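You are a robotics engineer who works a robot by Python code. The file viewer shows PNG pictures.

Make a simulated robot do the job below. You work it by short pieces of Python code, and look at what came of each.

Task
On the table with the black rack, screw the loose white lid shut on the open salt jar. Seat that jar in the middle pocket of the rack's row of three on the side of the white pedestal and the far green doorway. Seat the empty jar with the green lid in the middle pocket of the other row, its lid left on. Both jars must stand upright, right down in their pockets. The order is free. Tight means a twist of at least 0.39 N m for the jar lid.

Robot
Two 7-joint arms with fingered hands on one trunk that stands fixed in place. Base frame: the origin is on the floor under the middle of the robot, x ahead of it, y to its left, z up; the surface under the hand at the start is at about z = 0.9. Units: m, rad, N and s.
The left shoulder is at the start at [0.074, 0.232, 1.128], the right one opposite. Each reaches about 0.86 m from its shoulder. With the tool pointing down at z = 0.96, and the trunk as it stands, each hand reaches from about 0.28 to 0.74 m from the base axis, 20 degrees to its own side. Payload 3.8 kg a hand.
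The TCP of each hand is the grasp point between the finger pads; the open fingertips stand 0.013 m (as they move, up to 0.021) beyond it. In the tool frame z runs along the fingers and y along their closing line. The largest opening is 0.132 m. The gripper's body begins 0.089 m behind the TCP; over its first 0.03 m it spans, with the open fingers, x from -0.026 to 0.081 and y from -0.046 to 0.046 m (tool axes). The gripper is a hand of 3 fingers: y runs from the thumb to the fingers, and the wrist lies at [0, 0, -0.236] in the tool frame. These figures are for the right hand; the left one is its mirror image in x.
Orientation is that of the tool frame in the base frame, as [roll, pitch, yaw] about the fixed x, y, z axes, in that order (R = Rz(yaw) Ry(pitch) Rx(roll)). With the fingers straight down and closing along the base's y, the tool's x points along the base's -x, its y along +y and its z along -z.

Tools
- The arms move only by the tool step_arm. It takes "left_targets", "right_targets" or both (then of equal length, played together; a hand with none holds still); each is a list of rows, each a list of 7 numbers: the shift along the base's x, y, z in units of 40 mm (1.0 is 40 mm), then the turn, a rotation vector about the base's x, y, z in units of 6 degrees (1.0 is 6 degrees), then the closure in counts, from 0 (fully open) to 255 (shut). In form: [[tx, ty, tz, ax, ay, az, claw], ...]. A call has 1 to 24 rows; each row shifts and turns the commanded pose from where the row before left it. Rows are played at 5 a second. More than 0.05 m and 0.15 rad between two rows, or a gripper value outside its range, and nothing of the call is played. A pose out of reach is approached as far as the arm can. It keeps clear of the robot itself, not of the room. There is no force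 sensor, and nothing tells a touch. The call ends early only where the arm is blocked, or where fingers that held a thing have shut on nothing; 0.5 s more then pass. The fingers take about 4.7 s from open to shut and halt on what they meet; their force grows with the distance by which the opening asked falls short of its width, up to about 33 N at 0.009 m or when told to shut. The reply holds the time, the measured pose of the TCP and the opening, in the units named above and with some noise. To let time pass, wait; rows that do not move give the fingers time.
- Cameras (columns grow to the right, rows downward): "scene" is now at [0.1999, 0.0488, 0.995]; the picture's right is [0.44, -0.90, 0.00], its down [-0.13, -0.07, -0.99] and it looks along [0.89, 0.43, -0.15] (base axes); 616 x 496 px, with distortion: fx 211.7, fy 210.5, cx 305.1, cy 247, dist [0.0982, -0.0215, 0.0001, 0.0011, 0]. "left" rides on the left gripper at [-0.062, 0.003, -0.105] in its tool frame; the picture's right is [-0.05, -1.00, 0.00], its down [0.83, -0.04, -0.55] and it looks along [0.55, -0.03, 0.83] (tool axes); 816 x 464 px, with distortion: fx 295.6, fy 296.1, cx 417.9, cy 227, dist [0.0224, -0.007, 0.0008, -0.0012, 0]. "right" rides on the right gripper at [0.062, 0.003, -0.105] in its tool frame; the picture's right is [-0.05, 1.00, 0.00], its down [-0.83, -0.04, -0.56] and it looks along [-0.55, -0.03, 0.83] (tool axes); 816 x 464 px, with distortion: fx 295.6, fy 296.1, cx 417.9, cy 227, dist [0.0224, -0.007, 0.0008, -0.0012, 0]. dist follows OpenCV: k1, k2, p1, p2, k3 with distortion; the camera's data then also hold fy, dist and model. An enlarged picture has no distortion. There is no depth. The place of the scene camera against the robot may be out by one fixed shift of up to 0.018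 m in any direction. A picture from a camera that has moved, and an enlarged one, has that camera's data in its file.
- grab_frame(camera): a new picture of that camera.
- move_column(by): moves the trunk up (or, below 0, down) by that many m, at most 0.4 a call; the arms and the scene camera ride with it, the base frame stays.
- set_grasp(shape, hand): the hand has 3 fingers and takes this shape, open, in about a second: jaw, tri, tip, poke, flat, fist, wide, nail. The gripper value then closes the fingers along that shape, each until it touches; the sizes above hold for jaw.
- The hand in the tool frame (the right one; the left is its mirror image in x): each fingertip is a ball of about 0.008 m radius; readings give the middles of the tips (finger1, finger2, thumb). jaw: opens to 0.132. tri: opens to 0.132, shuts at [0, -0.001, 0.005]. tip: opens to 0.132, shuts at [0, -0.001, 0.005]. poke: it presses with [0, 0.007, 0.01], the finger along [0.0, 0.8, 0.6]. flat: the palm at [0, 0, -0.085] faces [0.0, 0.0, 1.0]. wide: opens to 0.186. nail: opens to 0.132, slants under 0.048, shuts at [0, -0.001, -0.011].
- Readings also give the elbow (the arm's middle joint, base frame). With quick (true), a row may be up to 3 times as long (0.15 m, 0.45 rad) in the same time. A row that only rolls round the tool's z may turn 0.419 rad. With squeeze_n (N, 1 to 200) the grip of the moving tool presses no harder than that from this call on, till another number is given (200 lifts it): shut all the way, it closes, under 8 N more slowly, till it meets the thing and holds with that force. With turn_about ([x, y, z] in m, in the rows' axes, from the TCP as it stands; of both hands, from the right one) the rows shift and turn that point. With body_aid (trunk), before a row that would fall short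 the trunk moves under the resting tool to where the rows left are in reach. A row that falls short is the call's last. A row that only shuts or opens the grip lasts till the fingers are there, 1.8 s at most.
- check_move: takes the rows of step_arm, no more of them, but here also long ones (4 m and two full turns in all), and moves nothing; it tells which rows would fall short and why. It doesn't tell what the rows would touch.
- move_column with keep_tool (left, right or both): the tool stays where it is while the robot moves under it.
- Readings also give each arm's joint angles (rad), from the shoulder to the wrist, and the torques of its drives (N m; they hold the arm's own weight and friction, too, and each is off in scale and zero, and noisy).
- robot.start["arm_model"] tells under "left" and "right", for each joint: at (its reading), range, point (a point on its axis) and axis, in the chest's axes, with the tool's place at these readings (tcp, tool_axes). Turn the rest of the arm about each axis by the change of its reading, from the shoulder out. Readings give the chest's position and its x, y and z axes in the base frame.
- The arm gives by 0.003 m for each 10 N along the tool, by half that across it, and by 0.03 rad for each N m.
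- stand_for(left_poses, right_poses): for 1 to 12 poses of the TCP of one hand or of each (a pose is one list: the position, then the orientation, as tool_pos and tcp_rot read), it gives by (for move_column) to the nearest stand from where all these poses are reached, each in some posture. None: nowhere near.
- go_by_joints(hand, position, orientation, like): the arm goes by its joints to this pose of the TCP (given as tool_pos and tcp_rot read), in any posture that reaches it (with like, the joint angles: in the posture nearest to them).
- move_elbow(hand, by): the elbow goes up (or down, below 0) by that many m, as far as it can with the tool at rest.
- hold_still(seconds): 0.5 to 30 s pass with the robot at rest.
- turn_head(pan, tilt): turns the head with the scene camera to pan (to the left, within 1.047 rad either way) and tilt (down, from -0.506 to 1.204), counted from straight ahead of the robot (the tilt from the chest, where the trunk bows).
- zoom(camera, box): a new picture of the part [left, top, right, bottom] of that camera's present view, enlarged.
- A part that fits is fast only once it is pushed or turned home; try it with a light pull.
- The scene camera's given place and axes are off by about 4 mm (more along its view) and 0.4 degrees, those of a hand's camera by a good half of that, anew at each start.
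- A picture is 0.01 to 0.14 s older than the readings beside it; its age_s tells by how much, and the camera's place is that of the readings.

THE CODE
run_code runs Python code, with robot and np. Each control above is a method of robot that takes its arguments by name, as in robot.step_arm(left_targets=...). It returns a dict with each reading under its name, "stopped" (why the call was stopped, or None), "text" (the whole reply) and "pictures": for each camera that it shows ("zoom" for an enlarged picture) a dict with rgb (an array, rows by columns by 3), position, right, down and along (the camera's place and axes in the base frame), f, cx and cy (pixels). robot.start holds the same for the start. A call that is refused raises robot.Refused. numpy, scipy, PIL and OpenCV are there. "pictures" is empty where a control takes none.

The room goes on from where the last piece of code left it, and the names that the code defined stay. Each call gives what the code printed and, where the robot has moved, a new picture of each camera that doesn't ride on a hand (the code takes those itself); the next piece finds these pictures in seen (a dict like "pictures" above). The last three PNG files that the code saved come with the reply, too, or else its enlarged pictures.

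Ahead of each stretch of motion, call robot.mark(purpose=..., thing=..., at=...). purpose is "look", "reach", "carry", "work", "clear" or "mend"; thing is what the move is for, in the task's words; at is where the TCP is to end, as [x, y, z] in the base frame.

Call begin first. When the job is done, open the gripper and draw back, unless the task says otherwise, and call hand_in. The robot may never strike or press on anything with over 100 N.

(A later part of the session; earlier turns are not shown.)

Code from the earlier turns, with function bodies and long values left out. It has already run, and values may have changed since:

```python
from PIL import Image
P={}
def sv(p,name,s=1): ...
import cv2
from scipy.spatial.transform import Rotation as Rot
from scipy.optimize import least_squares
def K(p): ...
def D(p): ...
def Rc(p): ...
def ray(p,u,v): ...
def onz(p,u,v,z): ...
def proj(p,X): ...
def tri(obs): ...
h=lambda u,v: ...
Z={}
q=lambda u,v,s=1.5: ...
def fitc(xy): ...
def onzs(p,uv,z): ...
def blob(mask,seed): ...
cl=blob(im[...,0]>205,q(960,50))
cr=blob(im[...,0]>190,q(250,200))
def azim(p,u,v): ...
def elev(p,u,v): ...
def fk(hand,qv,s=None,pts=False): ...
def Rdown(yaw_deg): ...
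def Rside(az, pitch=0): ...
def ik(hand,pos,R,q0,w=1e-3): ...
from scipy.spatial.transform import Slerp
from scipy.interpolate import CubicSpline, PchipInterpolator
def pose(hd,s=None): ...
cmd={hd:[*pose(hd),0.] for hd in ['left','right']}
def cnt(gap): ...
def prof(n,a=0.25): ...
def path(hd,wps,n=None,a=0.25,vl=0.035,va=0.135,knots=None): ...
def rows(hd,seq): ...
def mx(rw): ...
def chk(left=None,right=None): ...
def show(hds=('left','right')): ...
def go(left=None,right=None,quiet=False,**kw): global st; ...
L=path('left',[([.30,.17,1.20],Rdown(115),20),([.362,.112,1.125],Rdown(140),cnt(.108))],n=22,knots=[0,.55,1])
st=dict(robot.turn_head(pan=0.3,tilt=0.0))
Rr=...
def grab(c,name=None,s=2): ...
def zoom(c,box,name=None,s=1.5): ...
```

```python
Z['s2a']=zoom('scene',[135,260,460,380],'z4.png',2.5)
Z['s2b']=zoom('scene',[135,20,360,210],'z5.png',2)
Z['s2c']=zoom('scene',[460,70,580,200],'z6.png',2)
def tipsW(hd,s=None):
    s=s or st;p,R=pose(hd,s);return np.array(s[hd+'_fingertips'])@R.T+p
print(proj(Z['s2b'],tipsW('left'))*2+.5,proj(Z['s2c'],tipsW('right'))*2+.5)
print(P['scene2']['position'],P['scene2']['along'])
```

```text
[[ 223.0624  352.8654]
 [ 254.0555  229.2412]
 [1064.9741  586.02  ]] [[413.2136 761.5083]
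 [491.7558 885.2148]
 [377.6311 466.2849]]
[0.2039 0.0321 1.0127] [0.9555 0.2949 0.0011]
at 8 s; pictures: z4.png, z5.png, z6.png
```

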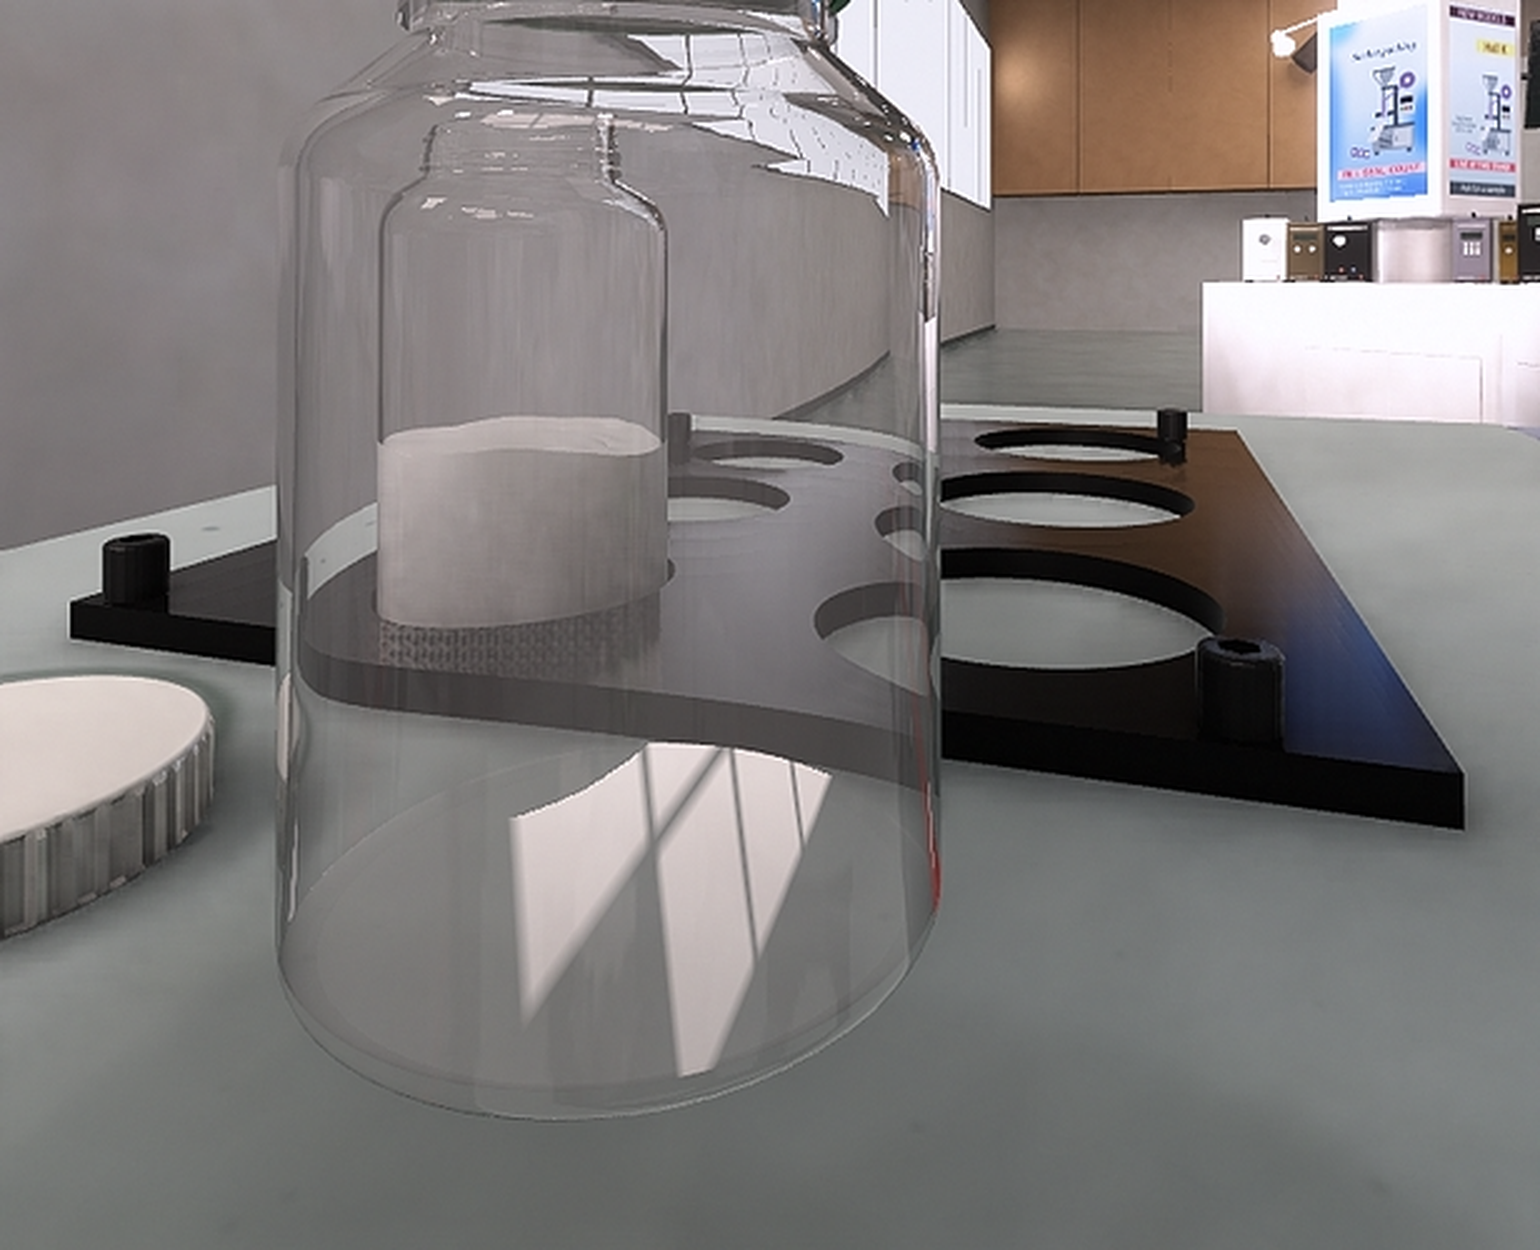

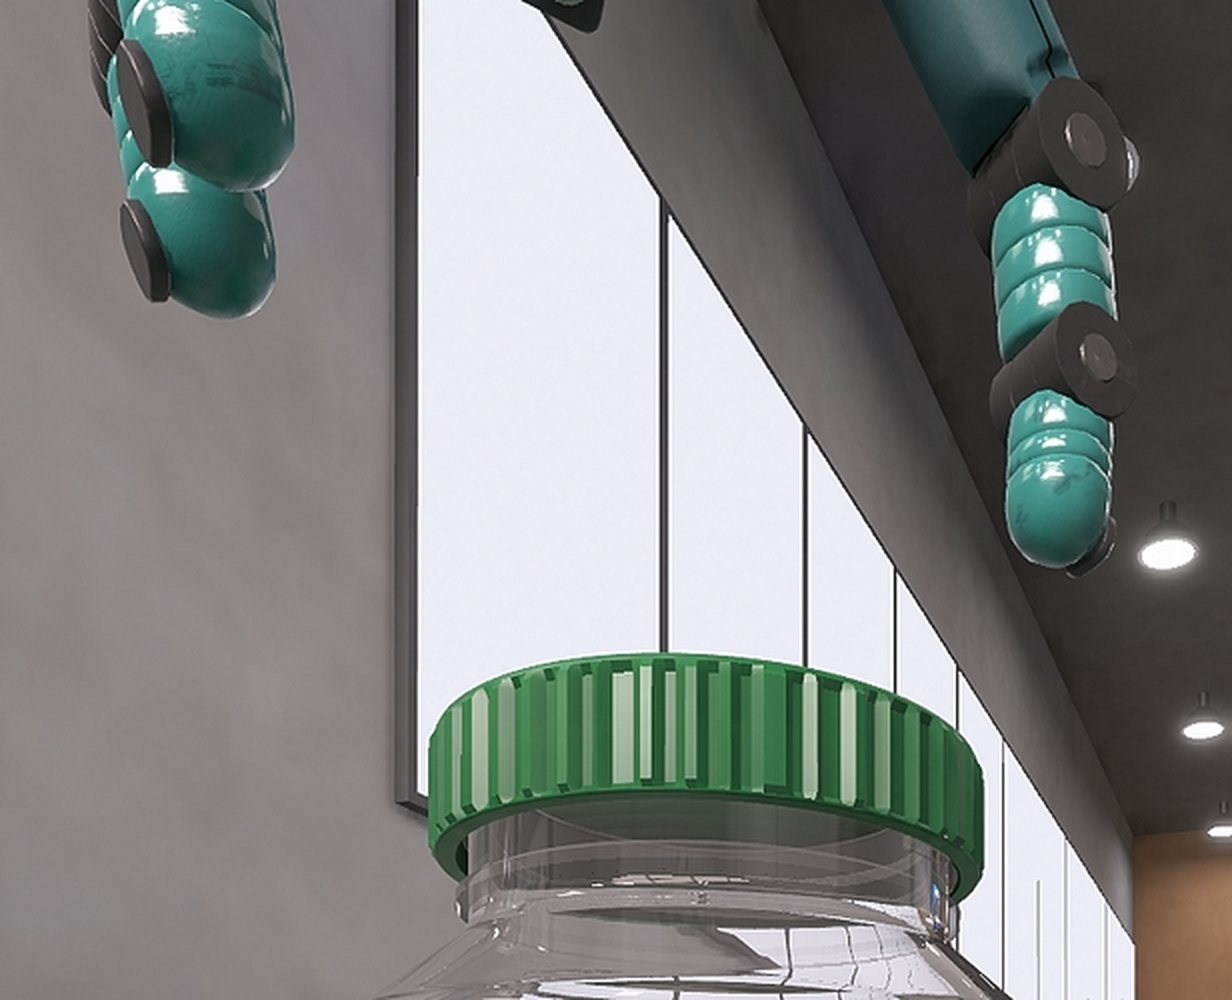

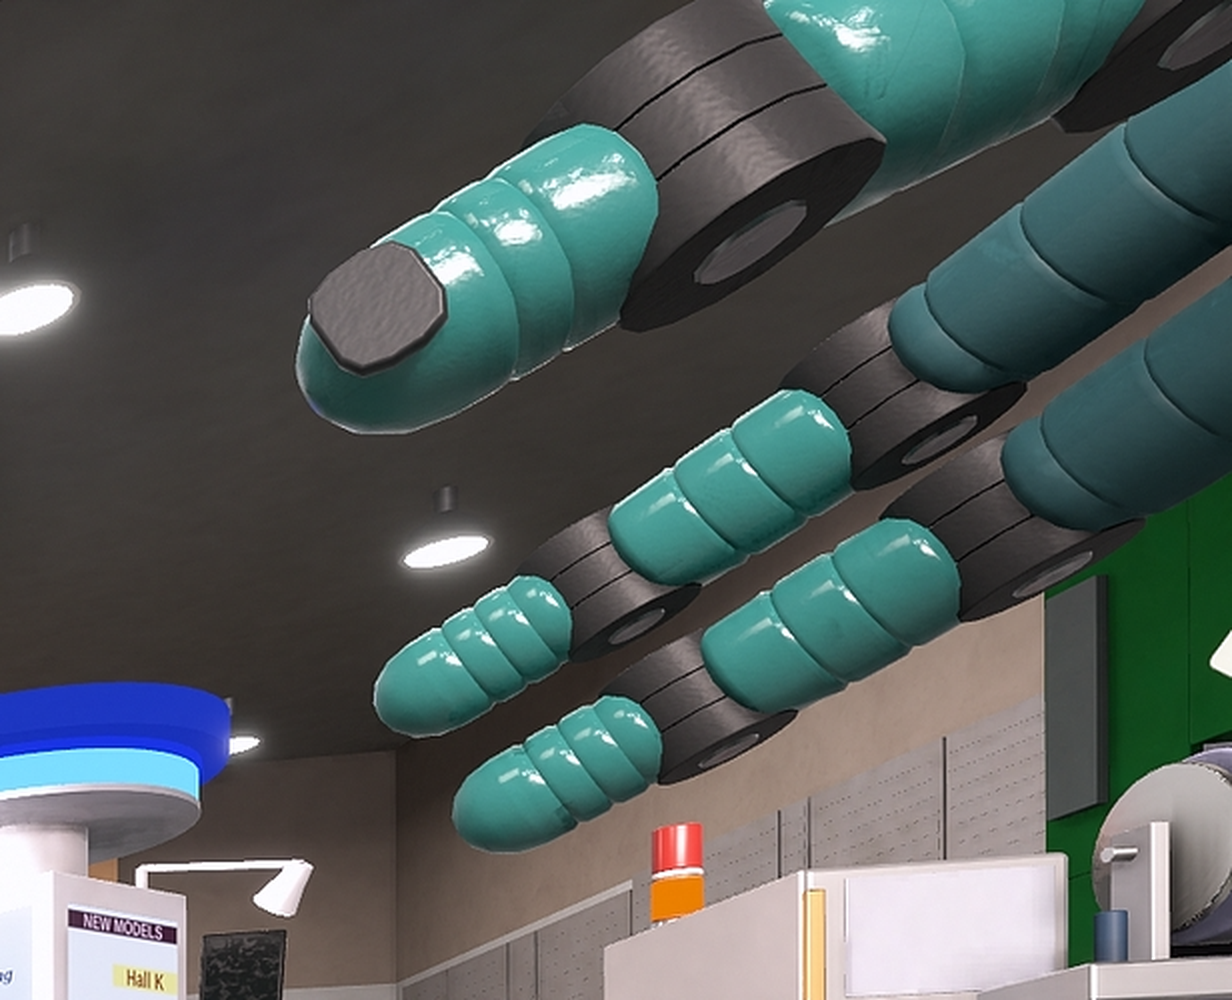

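```python
for k in ['ra','rb','rc','rd']: Z[k]['cam']='right'
Z['la']['cam']='left';Z['s1a']['cam']='scene'
for k in ['scene','left','right']: P[k]['cam']=k
P['scene1']['cam']='scene'
OBS=[] # (pic,(u,v),name or xyz,sigma px)
def ob(p,u,v,s,nm,sig=1.0): OBS.append((p,q(u,v,s),nm,sig))
ob(Z['ra'],214,97,1.5,'NRt');ob(Z['ra'],215,85,1.5,'NRb');ob(Z['ra'],384,157,1.5,'bNR')
ob(Z['rd'],1111,534,1.5,'NLt');ob(Z['rd'],1094,586,1.5,'bNL')
ob(Z['rb'],173,638,1.5,'FRt');ob(Z['rb'],945,611,1.5,'FLt');ob(Z['rb'],254,597,1.5,'bFR');ob(Z['rb'],963,550,1.5,'bFL')
ob(Z['l2a'],769,497,1.5,'NRt');ob(Z['l2a'],767,403,1.5,'bNR')
ob(Z['r2a'],432,882,2,'NRb');ob(Z['r2a'],408,747,2,'bNR');ob(Z['r2a'],933,49,2,'FLt');ob(Z['r2a'],1426,402,2,'FRt');ob(Z['r2a'],1303,352,2,'bFR');ob(Z['r2a'],869,52,2,'bFL')
ob(Z['r2b'],936,204,1.5,'bNL');ob(Z['r2b'],915,239,1.5,'NLt')
ob(Z['s2a'],1464,772,2.5,'NRt');ob(Z['s2a'],1464,829,2.5,'NRb');ob(Z['s2a'],70,601,2.5,'NLt');ob(Z['s2a'],70,638,2.5,'NLb');ob(Z['s2a'],1236,431,2.5,'FRt');ob(Z['s2a'],1241,647,2.5,'bNR');ob(Z['s2a'],136,539,2.5,'bNL');ob(Z['s2a'],1172,410,2.5,'bFR')
ob(Z['s1a'],793,713,2,'NRt');ob(Z['s1a'],807,812,2,'NRb');ob(Z['s1a'],1069,203,2,'FRt');ob(Z['s1a'],240,600,2,'bNR',2);ob(Z['s1a'],879,173,2,'bFR')
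ob(P['scene'],1036,615,2,'NRt',.7);ob(P['scene'],423,528,2,'NLt',.7);ob(P['scene'],890,486,2,'FRt',.7)
ob(Z['la'],237,68,1.5,'st1',1.5);ob(Z['rc'],943,12,1.5,'st1',2)
tl,tr=tipsW('left'),tipsW('right')
ob(Z['s2b'],212,248,2,tl[0],5);ob(Z['s2b'],222,106,2,tl[1],6);ob(Z['s2b'],1057,513,2,tl[2],4)
ob(Z['s2c'],428,690,2,tr[0],4);ob(Z['s2c'],510,805,2,tr[1],4);ob(Z['s2c'],388,350,2,tr[2],5)
CON=[] # (pic, contour, kind, name)
def sub(c,n=40): return c[np.linspace(0,len(c)-1,n).astype(int)]
for nm,p,seed in [('r1',Z['ra'],q(600,400)),('r2',Z['rb'],q(380,210)),('r3',Z['rb'],q(375,495)),('l3',Z['rb'],q(770,480)),('r1',Z['l2a'],q(900,100)),
   ('r1',Z['r2a'],h(550,600)),('r2',Z['r2a'],h(860,460)),('l2',Z['r2a'],h(670,250)),('l3',Z['r2a'],h(910,170))]:
    CON.append((p,sub(blob(p['rgb'].mean(2)>62,seed)),'pocket',nm))
def green(p,seed):
    im=p['rgb'].astype(int);return blob(cv2.morphologyEx(((im[...,1]-im[...,0]>22)&(im[...,1]-im[...,2]>18)).astype(np.uint8),cv2.MORPH_CLOSE,np.ones((3,3))),seed)
c=green(Z['l2a'],q(370,420));CON.append((Z['l2a'],sub(c),'lid','g'))
c=green(Z['r2b'],q(400,230));CON.append((Z['r2b'],sub(c),'lid','g'))
c=green(Z['rd'],q(580,400));CON.append((Z['rd'],sub(c),'lid','g'))
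c=green(Z['s2b'],h(770,720));CON.append((Z['s2b'],sub(c[c[:,1]<380]),'lid','g'))
CON.append((Z['la'],sub(cl),'top','w'));CON.append((Z['rc'],sub(cr),'top','w'))
V0=dict(zb=[.9],zt=[.91],zbolt=[.928],NR=[.421,-.026],NL=[.422,.312],FR=[.865,-.028],FL=[.865,.309],bNR=[.44,.01],bNL=[.43,.3],bFR=[.84,.01],bFL=[.84,.3],st1=[.303,.4],
  r1=[.504,.06],r2=[.648,.06],r3=[.79,.06],l2=[.648,.224],l3=[.79,.224],rp=[.054],g=[.362,.112,1.066,.038,.016],w=[.338,.23,.916,.037],
  mleft=[0]*6,mright=[0]*6,mscene=[0]*6,shift=[0,0,-.01])
def vkey(p): return 'v'+p['cam']+str(np.round(p['position'],3).tolist())
def corr(p,V=None):
    V=V or SOL;m=np.array(V['m'+p['cam']],float);m=m+np.array(V.get(vkey(p),np.zeros(6)));R=Rc(p)
    o=dict(p);R2=Rot.from_rotvec(m[:3]).as_matrix()@R
    o['right'],o['down'],o['along']=R2;o['position']=np.array(p['position'])+R.T@m[3:]+(np.array(V['shift']) if p['cam']=='scene' else 0);return o
def pt(V,nm):
    if not isinstance(nm,str): return nm
    if nm in V and len(V[nm])==3: return V[nm]
    if nm[0]=='b': return [*V[nm],V['zbolt'][0]]
    if nm[:2]=='st': return [*V[nm],V['zb'][0]]
    return [*V[nm[:2]],V['z'+nm[2]][0]]
def cyl_res(p,c,cx,cy,z1,z0,r):
    A=onzs(p,c,z1)[:,:2]-[cx,cy];B=onzs(p,c,z0)[:,:2]-[cx,cy];d=B-A
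    t=np.clip(-(A*d).sum(1)/(d*d).sum(1),0,1);return np.linalg.norm(A+t[:,None]*d,axis=1)-r
def solve(V0,verbose=True):
    V0={k:np.array(v,float) for k,v in V0.items()}
    for o in OBS+CON: V0.setdefault(vkey(o[0]),np.zeros(6))
    ks=list(V0);ix=np.cumsum([0]+[len(V0[k]) for k in ks])
    un=lambda x:{k:x[ix[i]:ix[i+1]] for i,k in enumerate(ks)}
    def f(x,parts=False):
        V=un(x);out=[];cache={}
        def cp(p):
            if id(p) not in cache: cache[id(p)]=corr(p,V)
            return cache[id(p)]
        for p,uv,nm,sg in OBS: out.append((proj(cp(p),pt(V,nm))[0]-uv)/sg)
        for p,c,kind,nm in CON:
            v=V[nm];pc=cp(p)
            if kind=='pocket': e=np.maximum(np.linalg.norm(onzs(pc,c,V['zt'][0])[:,:2]-v,axis=1),np.linalg.norm(onzs(pc,c,V['zb'][0])[:,:2]-v,axis=1))-V['rp'][0]
            elif kind=='lid': e=cyl_res(pc,c,v[0],v[1],v[2],v[2]-v[4],v[3])
            else: e=np.linalg.norm(onzs(pc,c,v[2])[:,:2]-v[:2],axis=1)-v[3]
            out.append(e/0.001)
        if parts: return out
        for k in ks:
            if k in('mleft','mright'): out.append(V[k]/np.r_[[.004]*3,[.002]*3])
            elif k=='mscene': out.append(V[k]/np.r_[[.007]*3,.003,.003,.005])
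            elif k=='shift': out.append(V[k]/.012)
            elif k[0]=='v': out.append(V[k]/np.r_[[.0015]*3,[.0005]*3])
        out.append(np.array([(V['w'][2]-V['zb'][0]-.016)/.001]))
        return np.concatenate(out)
    o=least_squares(f,np.concatenate([V0[k] for k in ks]),loss='soft_l1',x_scale=.001,max_nfev=30)
    V=un(o.x);sd=un(np.sqrt(np.diag(np.linalg.pinv(o.jac.T@o.jac))))
    if verbose:
        for k in ks: print(k,V[k],'+-',np.round(sd[k]*1e3,1))
        print([round(float(np.sqrt(np.mean(e**2))),1) for e in f(o.x,True)])
    return V
SOL=solve(V0)
```

```text
zb [0.9027] +- [1.]
zt [0.9124] +- [0.9]
zbolt [0.928] +- [0.9]
NR [ 0.4243 -0.0249] +- [0.6 0.5]
NL [0.4247 0.3128] +- [0.9 1.2]
FR [ 0.8675 -0.0256] +- [2.3 0.9]
FL [0.868  0.3107] +- [2.3 1.6]
bNR [0.4351 0.0116] +- [0.6 0.5]
bNL [0.4351 0.3025] +- [1.  1.2]
bFR [0.8256 0.0108] +- [2.  0.9]
bFL [0.8127 0.2998] +- [2.  1.5]
st1 [0.3053 0.3929] +- [1.  1.5]
r1 [0.5074 0.0622] +- [0.7 0.5]
r2 [0.6499 0.062 ] +- [1.2 0.6]
r3 [0.7927 0.0616] +- [1.8 0.8]
l2 [0.6501 0.225 ] +- [1.3 1. ]
l3 [0.7929 0.2246] +- [1.8 1.1]
rp [0.0534] +- [0.2]
g [0.3636 0.1121 1.0645 0.0375 0.0152] +- [0.5 0.6 0.6 0.2 0.4]
w [0.3386 0.2292 0.9189 0.0365] +- [0.7 1.  1.3 0.3]
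mleft [ 0.0041  0.0008 -0.0058  0.0005 -0.0012 -0.0015] +- [3.1 2.7 2.7 0.9 1.  1.2]
mright [ 0.0007 -0.0019  0.0009  0.001   0.0036  0.002 ] +- [1.9 1.5 2.1 0.7 0.6 0.9]
mscene [-0.0024  0.0027 -0.0006 -0.0003  0.0003 -0.0001] +- [1.8 2.1 1.6 1.5 2.7 1.1]
shift [ 0.0038 -0.0002 -0.0104] +- [1.7 1.5 2.9]
vright[0.31, 0.003, 1.376] [-0.0015  0.0001  0.0004 -0.0001 -0.0001  0.0001] +- [2.  1.3 1.2 0.5 0.5 0.4]
vleft[0.4, 0.162, 1.229] [ 0.0008  0.0005  0.     -0.0001  0.     -0.0001] +- [1.7 1.5 1.4 0.5 0.5 0.5]
vright[0.444, -0.143, 1.201] [ 0.0018 -0.0004 -0.0003  0.0001  0.0002 -0.    ] +- [2.1 1.4 1.2 0.5 0.5 0.4]
vscene[0.204, 0.032, 1.013] [ 0.0002 -0.0002 -0.0001 -0.     -0.     -0.    ] +- [1.3 1.2 1.3 0.4 0.4 0.5]
vscene[0.192, -0.063, 0.995] [-0.0001  0.     -0.0001 -0.      0.0001  0.    ] +- [1.3 1.3 1.4 0.5 0.4 0.5]
vscene[0.2, 0.049, 0.995] [-0.0002  0.0003  0.0001  0.     -0.      0.    ] +- [1.4 1.4 1.4 0.5 0.4 0.5]
vleft[0.298, 0.198, 1.331] [-0.0003 -0.0004 -0.0005  0.0001 -0.0001  0.    ] +- [1.4 1.5 1.6 0.5 0.5 0.5]
[0.6, 0.1, 0.3, 0.7, 1.5, 0.2, 0.2, 0.4, 0.1, 0.9, 0.3, 0.3, 0.3, 0.3, 0.2, 0.4, 0.4, 1.0, 0.4, 0.3, 0.5, 0.5, 0.2, 0.1, 0.4, 0.7, 0.4, 0.5, 0.5, 0.1, 0.2, 0.2, 0.2, 0.3, 1.1, 0.3, 0.3, 0.7, 0.7, 0.7, 0.1, 0.8, 1.2, 0.7, 0.3, 0.3, 0.2, 0.9, 0.7, 0.3, 0.4, 0.5, 0.6, 0.3, 0.5, 0.2, 0.4, 2.9]
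at 8 s; pictures: none, as the robot has not moved
```

```python
def resync(hd):
    p,R=pose(hd);cmd[hd][0]=p;cmd[hd][1]=R
cmd['left'][0]=cmd['left'][0]+np.array([.001,-.0003,.0004])
robot.mark(purpose="reach",thing="empty jar with the green lid",at=[.363,.1125,1.061])
go(path('left',[([.3630,.1125,1.061],Rdown(150),cnt(.094))],n=7))
go([[cmd['left'][0],cmd['left'][1],255]],squeeze_n=25)
for c in ['scene','left','right']: P[c+'3']=grab(c)
Z['l3a']=zoom('left',[230,30,620,330],'z1.png')
Z['r3b']=zoom('right',[60,10,330,200],'z2.png')
Z['s3b']=zoom('scene',[160,60,380,230],'z3.png',2)
```

```text
left pos [0.3623 0.1123 1.0597] err mm [-0.7 -0.2 -1.3] rot err deg [0.22 0.04 0.08] gap 0.0921
  q [2.424, 1.197, -1.419, 2.121, -1.0, 1.566, 0.92] tau [11.77, 0.87, 4.56, -3.91, 0.11, 0.09, -0.09] elbow [0.2995, 0.4052, 1.2819]
  tips [[-0.0121, 0.0546, 0.0052], [0.0119, 0.0548, 0.005], [-0.0005, -0.056, 0.0039]]
t 9.9 chest [0.0318, -0.0007, 1.1074] stopped None
left pos [0.3623 0.1122 1.0599] err mm [-0.7 -0.3 -1.1] rot err deg [ 0.12 -0.03  0.08] gap 0.0663
  q [2.424, 1.196, -1.419, 2.119, -0.998, 1.567, 0.918] tau [11.09, 0.88, 4.46, -3.73, 0.07, 0.05, -0.04] elbow [0.2981, 0.4042, 1.2861]
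  tips [[-0.0123, 0.0386, 0.0047], [0.0114, 0.0396, 0.0056], [-0.0005, -0.0432, 0.0038]]
t 11.8 chest [0.0318, -0.0008, 1.1074] stopped None
at 12 s; pictures: scene, z1.png, z2.png, z3.png
```

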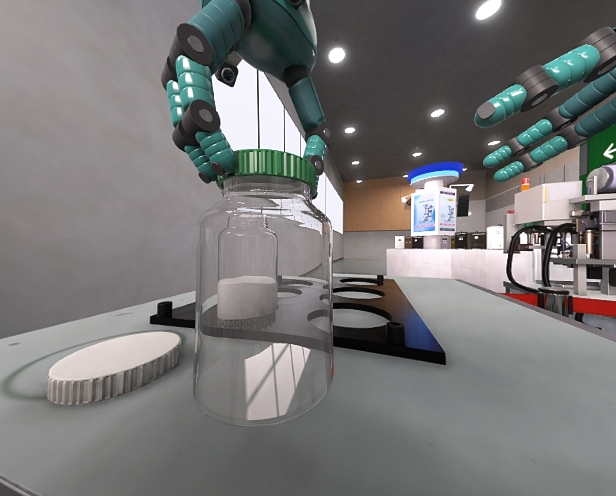

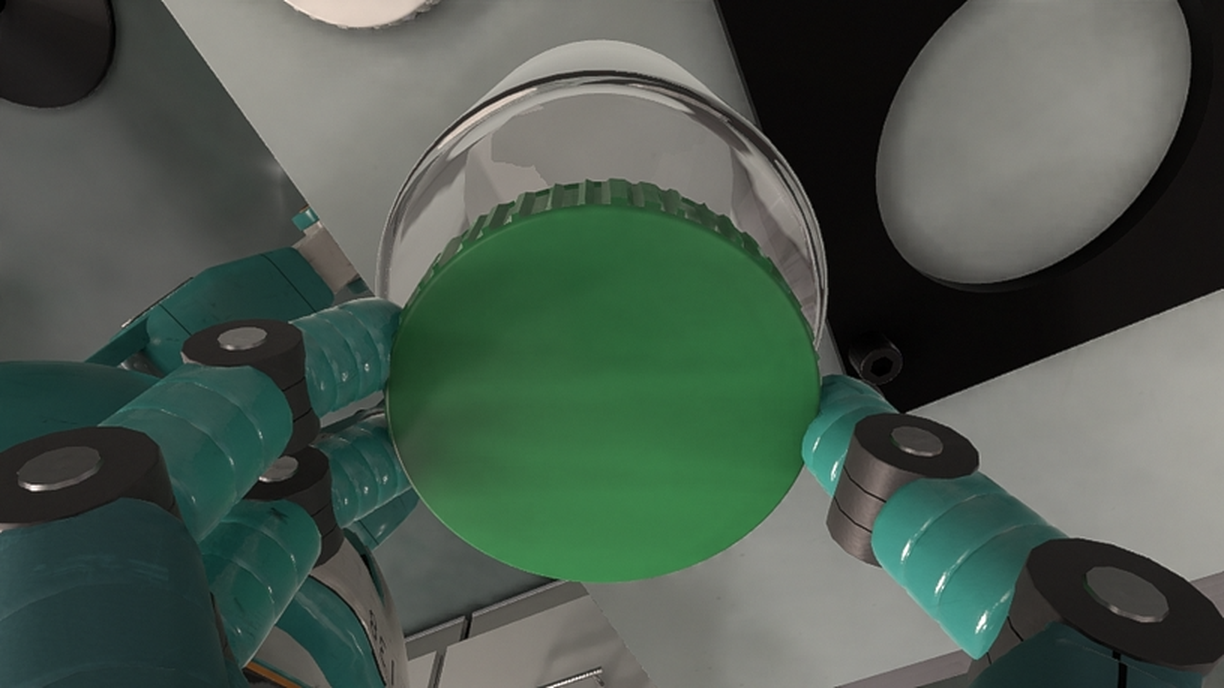

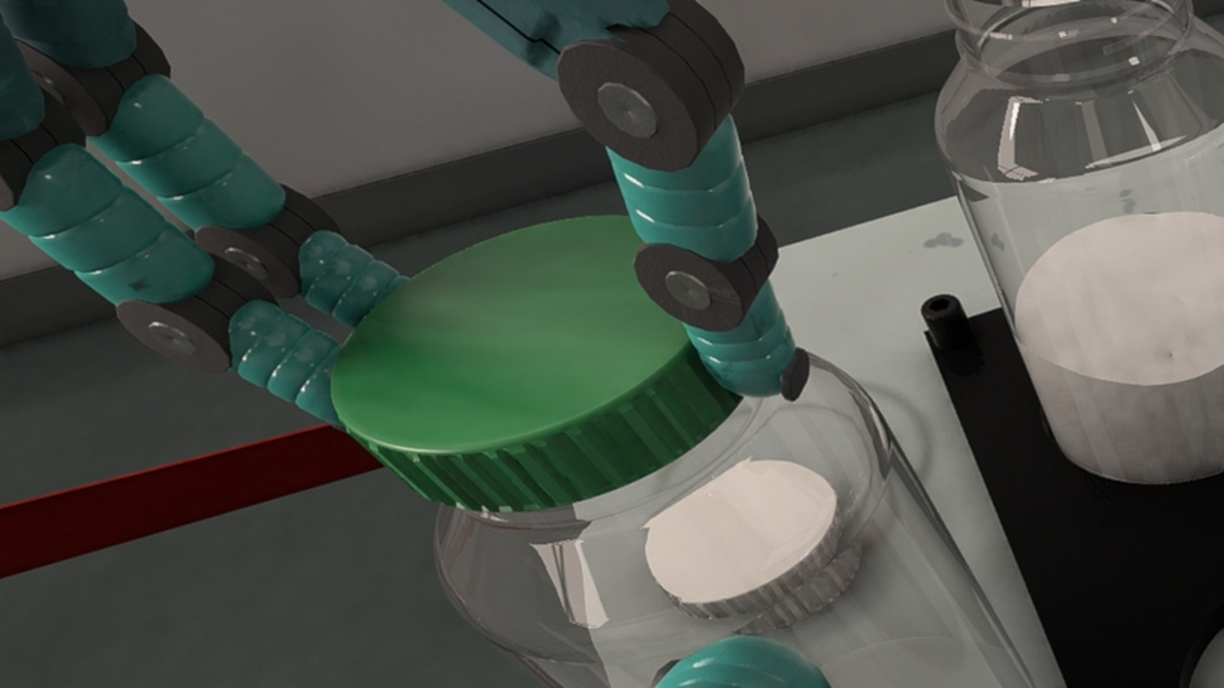

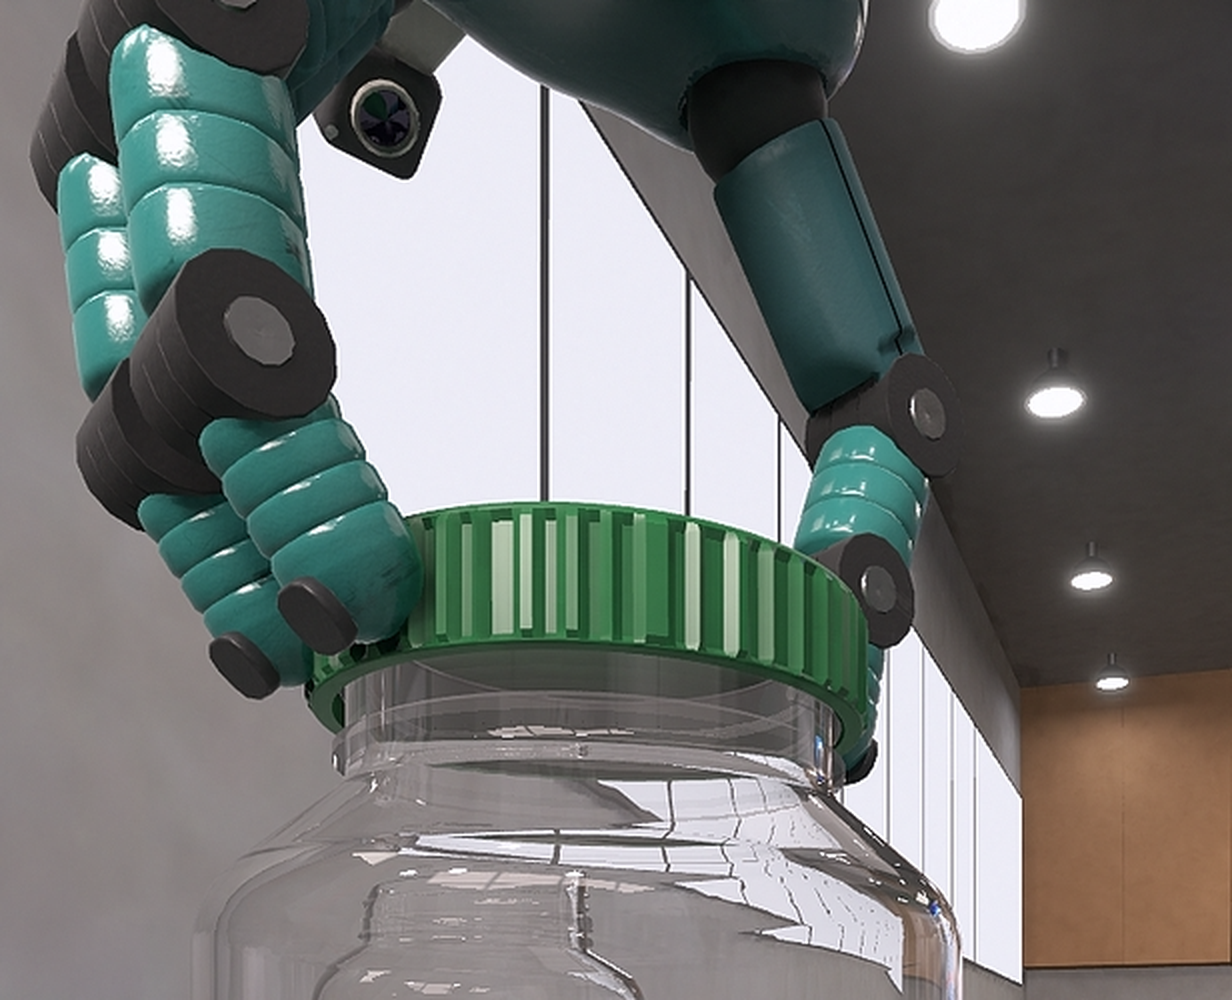

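```python
def fitlid(items,x0,r=None,hh=.0152,fixz=None):
    def f(v):
        return np.concatenate([cyl_res(corr(p),c,v[0],v[1],v[2] if fixz is None else fixz,(v[2] if fixz is None else fixz)-hh,r or v[3]) for p,c in items])
    o=least_squares(f,x0,loss='cauchy',f_scale=4e-4,x_scale=.001);return o.x,np.median(abs(o.fun))
def toolxyz(hd,X,s=None):
    p,R=pose(hd,s);return R.T@(np.array(X)-p)
c=green(Z['l3a'],q(600,400));g3,e=fitlid([(Z['l3a'],sub(c,150))],[.363,.112,1.064],r=.0375);print(g3,e,toolxyz('left',g3))
gtool=toolxyz('left',g3);zpick=pose('left')[0][2]
Rg=Rdown(195);tgt=np.array([.650,.225,0])-Rg@gtool;tgt[2]=1.079;print(tgt)
robot.mark(purpose="carry",thing="empty jar with the green lid",at=[float(tgt[0]),float(tgt[1]),1.06])
L=path('left',[([.364,.111,1.088],Rdown(150),255),([.46,.088,1.098],Rdown(162)),([.57,.10,1.098],Rdown(176)),([.642,.165,1.094],Rdown(188)),(tgt,Rg)],n=24,knots=[0,.13,.36,.6,.83,1])
r=chk(L)
if 'every row is in reach' in r['text']:
    go(L)
    for c in ['scene','left','right']: P[c+'4']=grab(c,c+'.png')
```

```text
[0.3643 0.1126 1.0643] 0.0004476513786753067 [-0.0013 -0.0015 -0.0044]
[0.6489 0.2233 1.079 ]
left (24, np.float64(0.0305), np.float64(0.0566))
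every row is in reach
left fingertips at the last pose, as now bent (base frame): [[0.608, 0.225, 1.074], [0.614, 0.202, 1.074], [0.691, 0.235, 1.075]]
left pos [0.648  0.2243 1.079 ] err mm [-0.9  1.   0. ] rot err deg [-0.05  0.2  -0.23] gap 0.0641
  q [2.3, 0.815, -1.628, 0.691, -1.196, 1.784, 0.625] tau [20.15, 4.89, 3.77, -2.42, 0.03, -0.09, -0.03] elbow [0.3701, 0.3018, 1.2458]
  tips [[-0.0122, 0.0392, 0.0044], [0.012, 0.0347, 0.0052], [-0.0005, -0.0432, 0.0038]]
t 17.3 chest [0.0323, 0.001, 1.1068] stopped None
at 17 s; pictures: scene, scene.png, left.png, right.png
```

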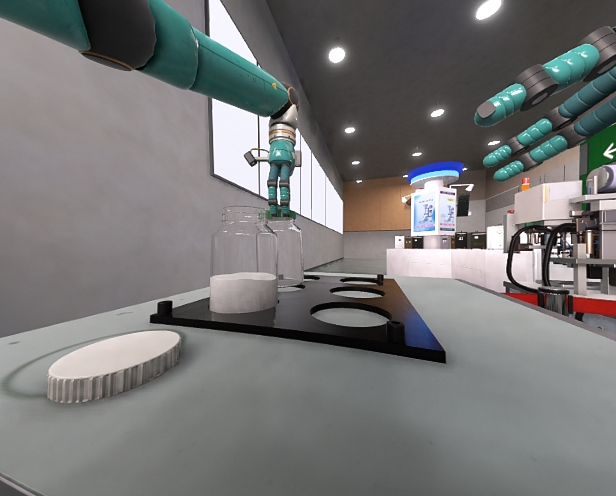

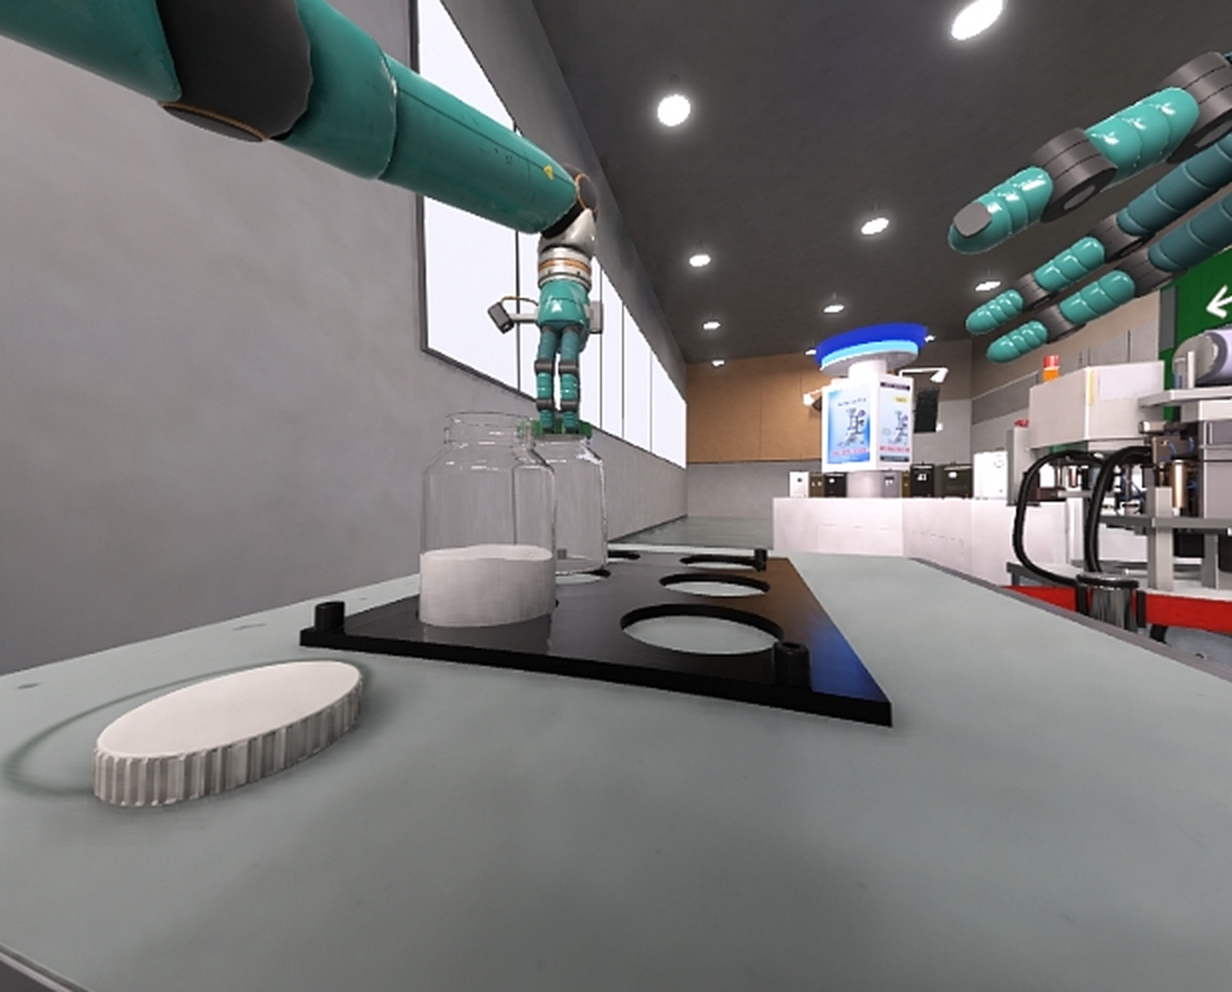

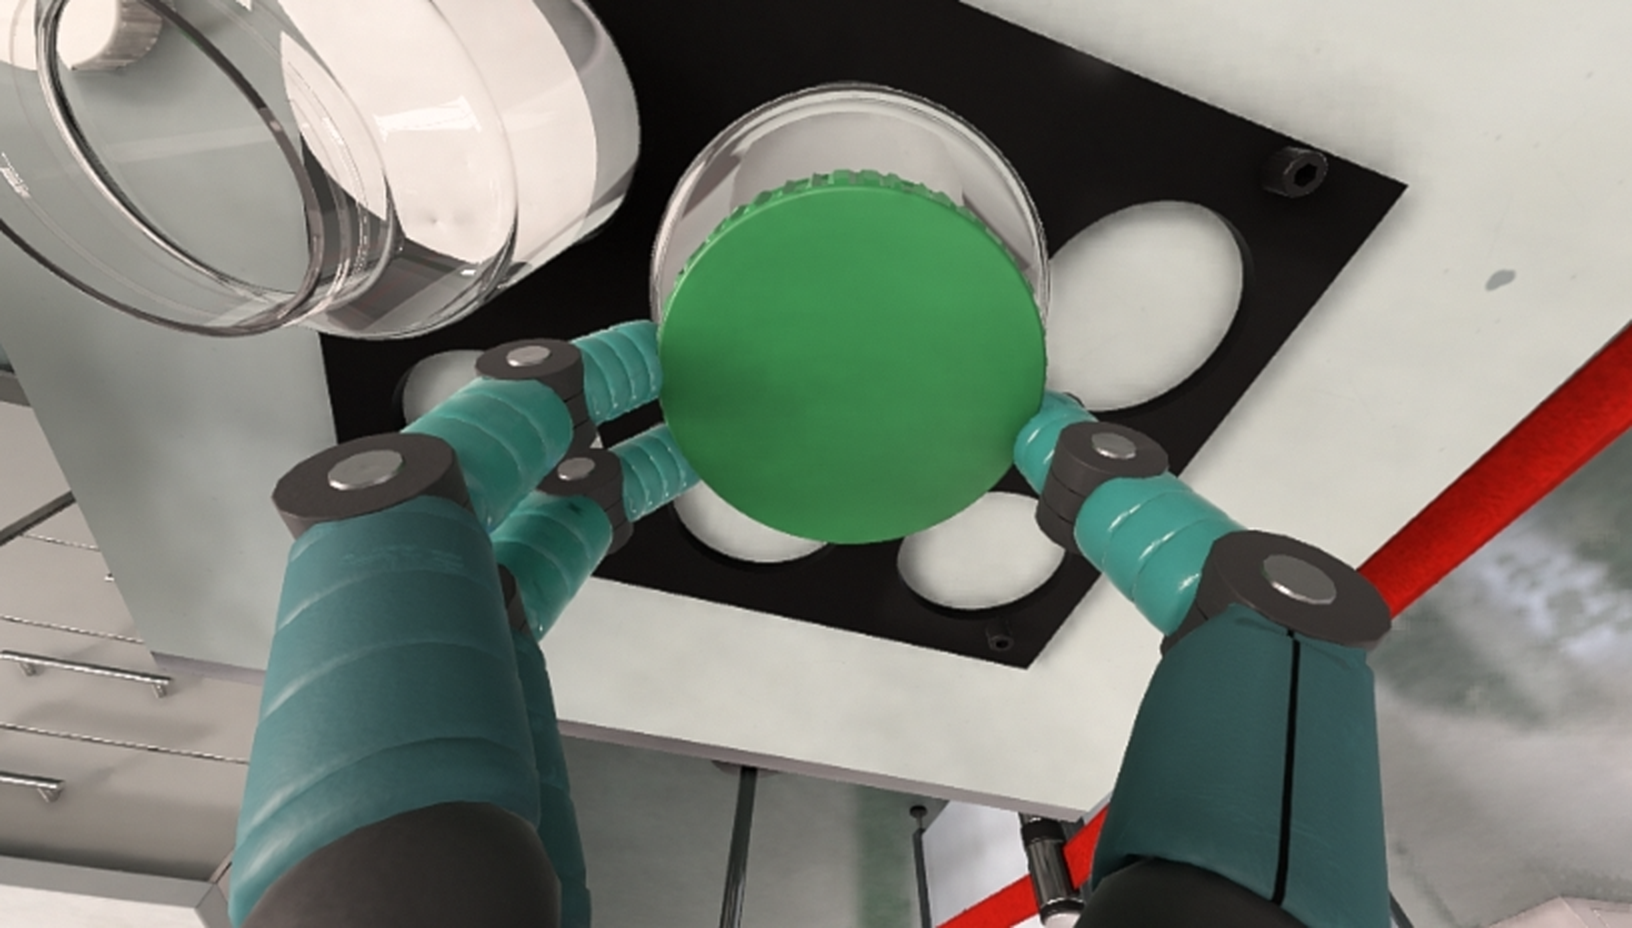

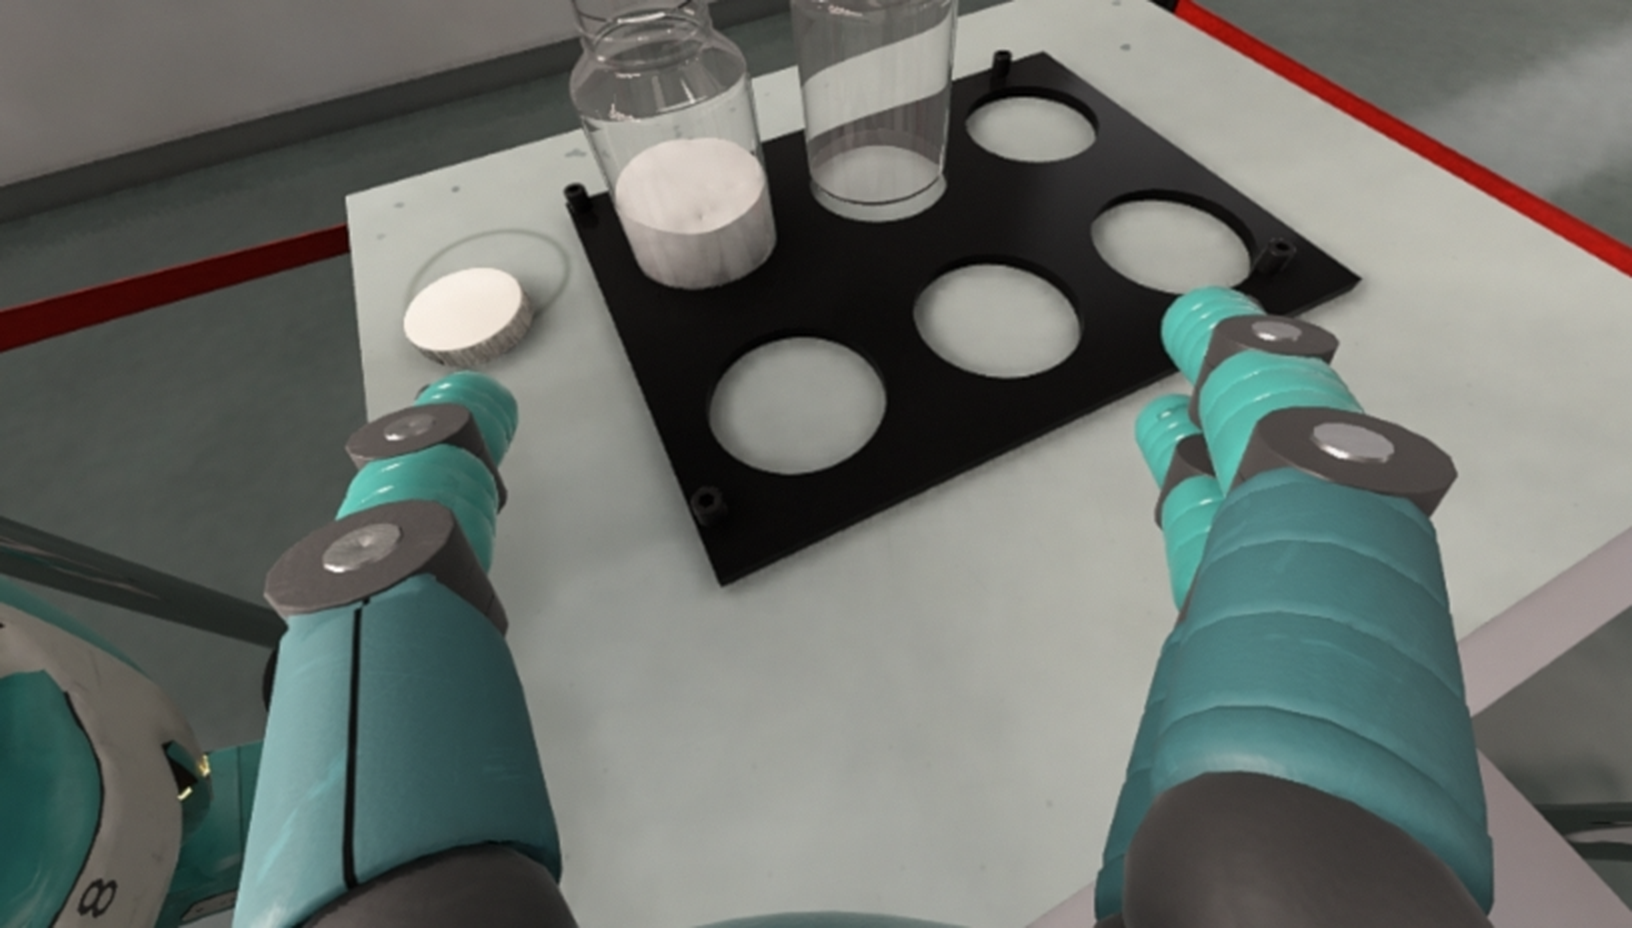

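```python
from PIL import ImageDraw
def circ(c,r,n=90,R=np.eye(3)):
    t=np.linspace(0,2*np.pi,n);return np.array(c)+np.c_[r*np.cos(t),r*np.sin(t),0*t]@R.T
def overlay(p,curves,name,s=1.5,gam=1.0):
    a=(255*(p['rgb']/255.)**gam).astype(np.uint8)
    im=Image.fromarray(a).resize((int(a.shape[1]*s),int(a.shape[0]*s)),Image.LANCZOS);d=ImageDraw.Draw(im);pc=corr(p)
    for X,col in curves:
        for u,v in (proj(pc,X)+.5)*s-.5: d.ellipse([u-1,v-1,u+1,v+1],fill=col)
    im.save(name)
Z['r4a']=zoom('right',[350,0,550,120])
Z['s4a']=zoom('scene',[195,195,330,320])
Z['l4a']=zoom('left',[300,20,730,345])
cv=[(circ([.650,.225,.912],.0535,60),'red'),(circ([.650,.225,.923],.051,60),'yellow')]
overlay(Z['r4a'],cv,'z1.png',2,.7);overlay(Z['s4a'],cv+[(circ([.650,.225,1.0835],.0375,40),'yellow')],'z2.png',2.3,.8);overlay(Z['l4a'],cv+[(circ([*SOL['l3'],.912],.0535,60),'red')],'z3.png',2,.8)
c=green(Z['l4a'],(proj(corr(Z['l4a']),[.65,.225,1.083])[0]));g4,e=fitlid([(Z['l4a'],sub(c,150))],[.65,.225,1.083],r=.0375);print(g4,e,toolxyz('left',g4))
```

```text
[0.6492 0.2351 1.0831] 0.00029331951339013965 [-0.0102 -0.0039 -0.0041]
at 17 s; pictures: z1.png, z2.png, z3.png
```

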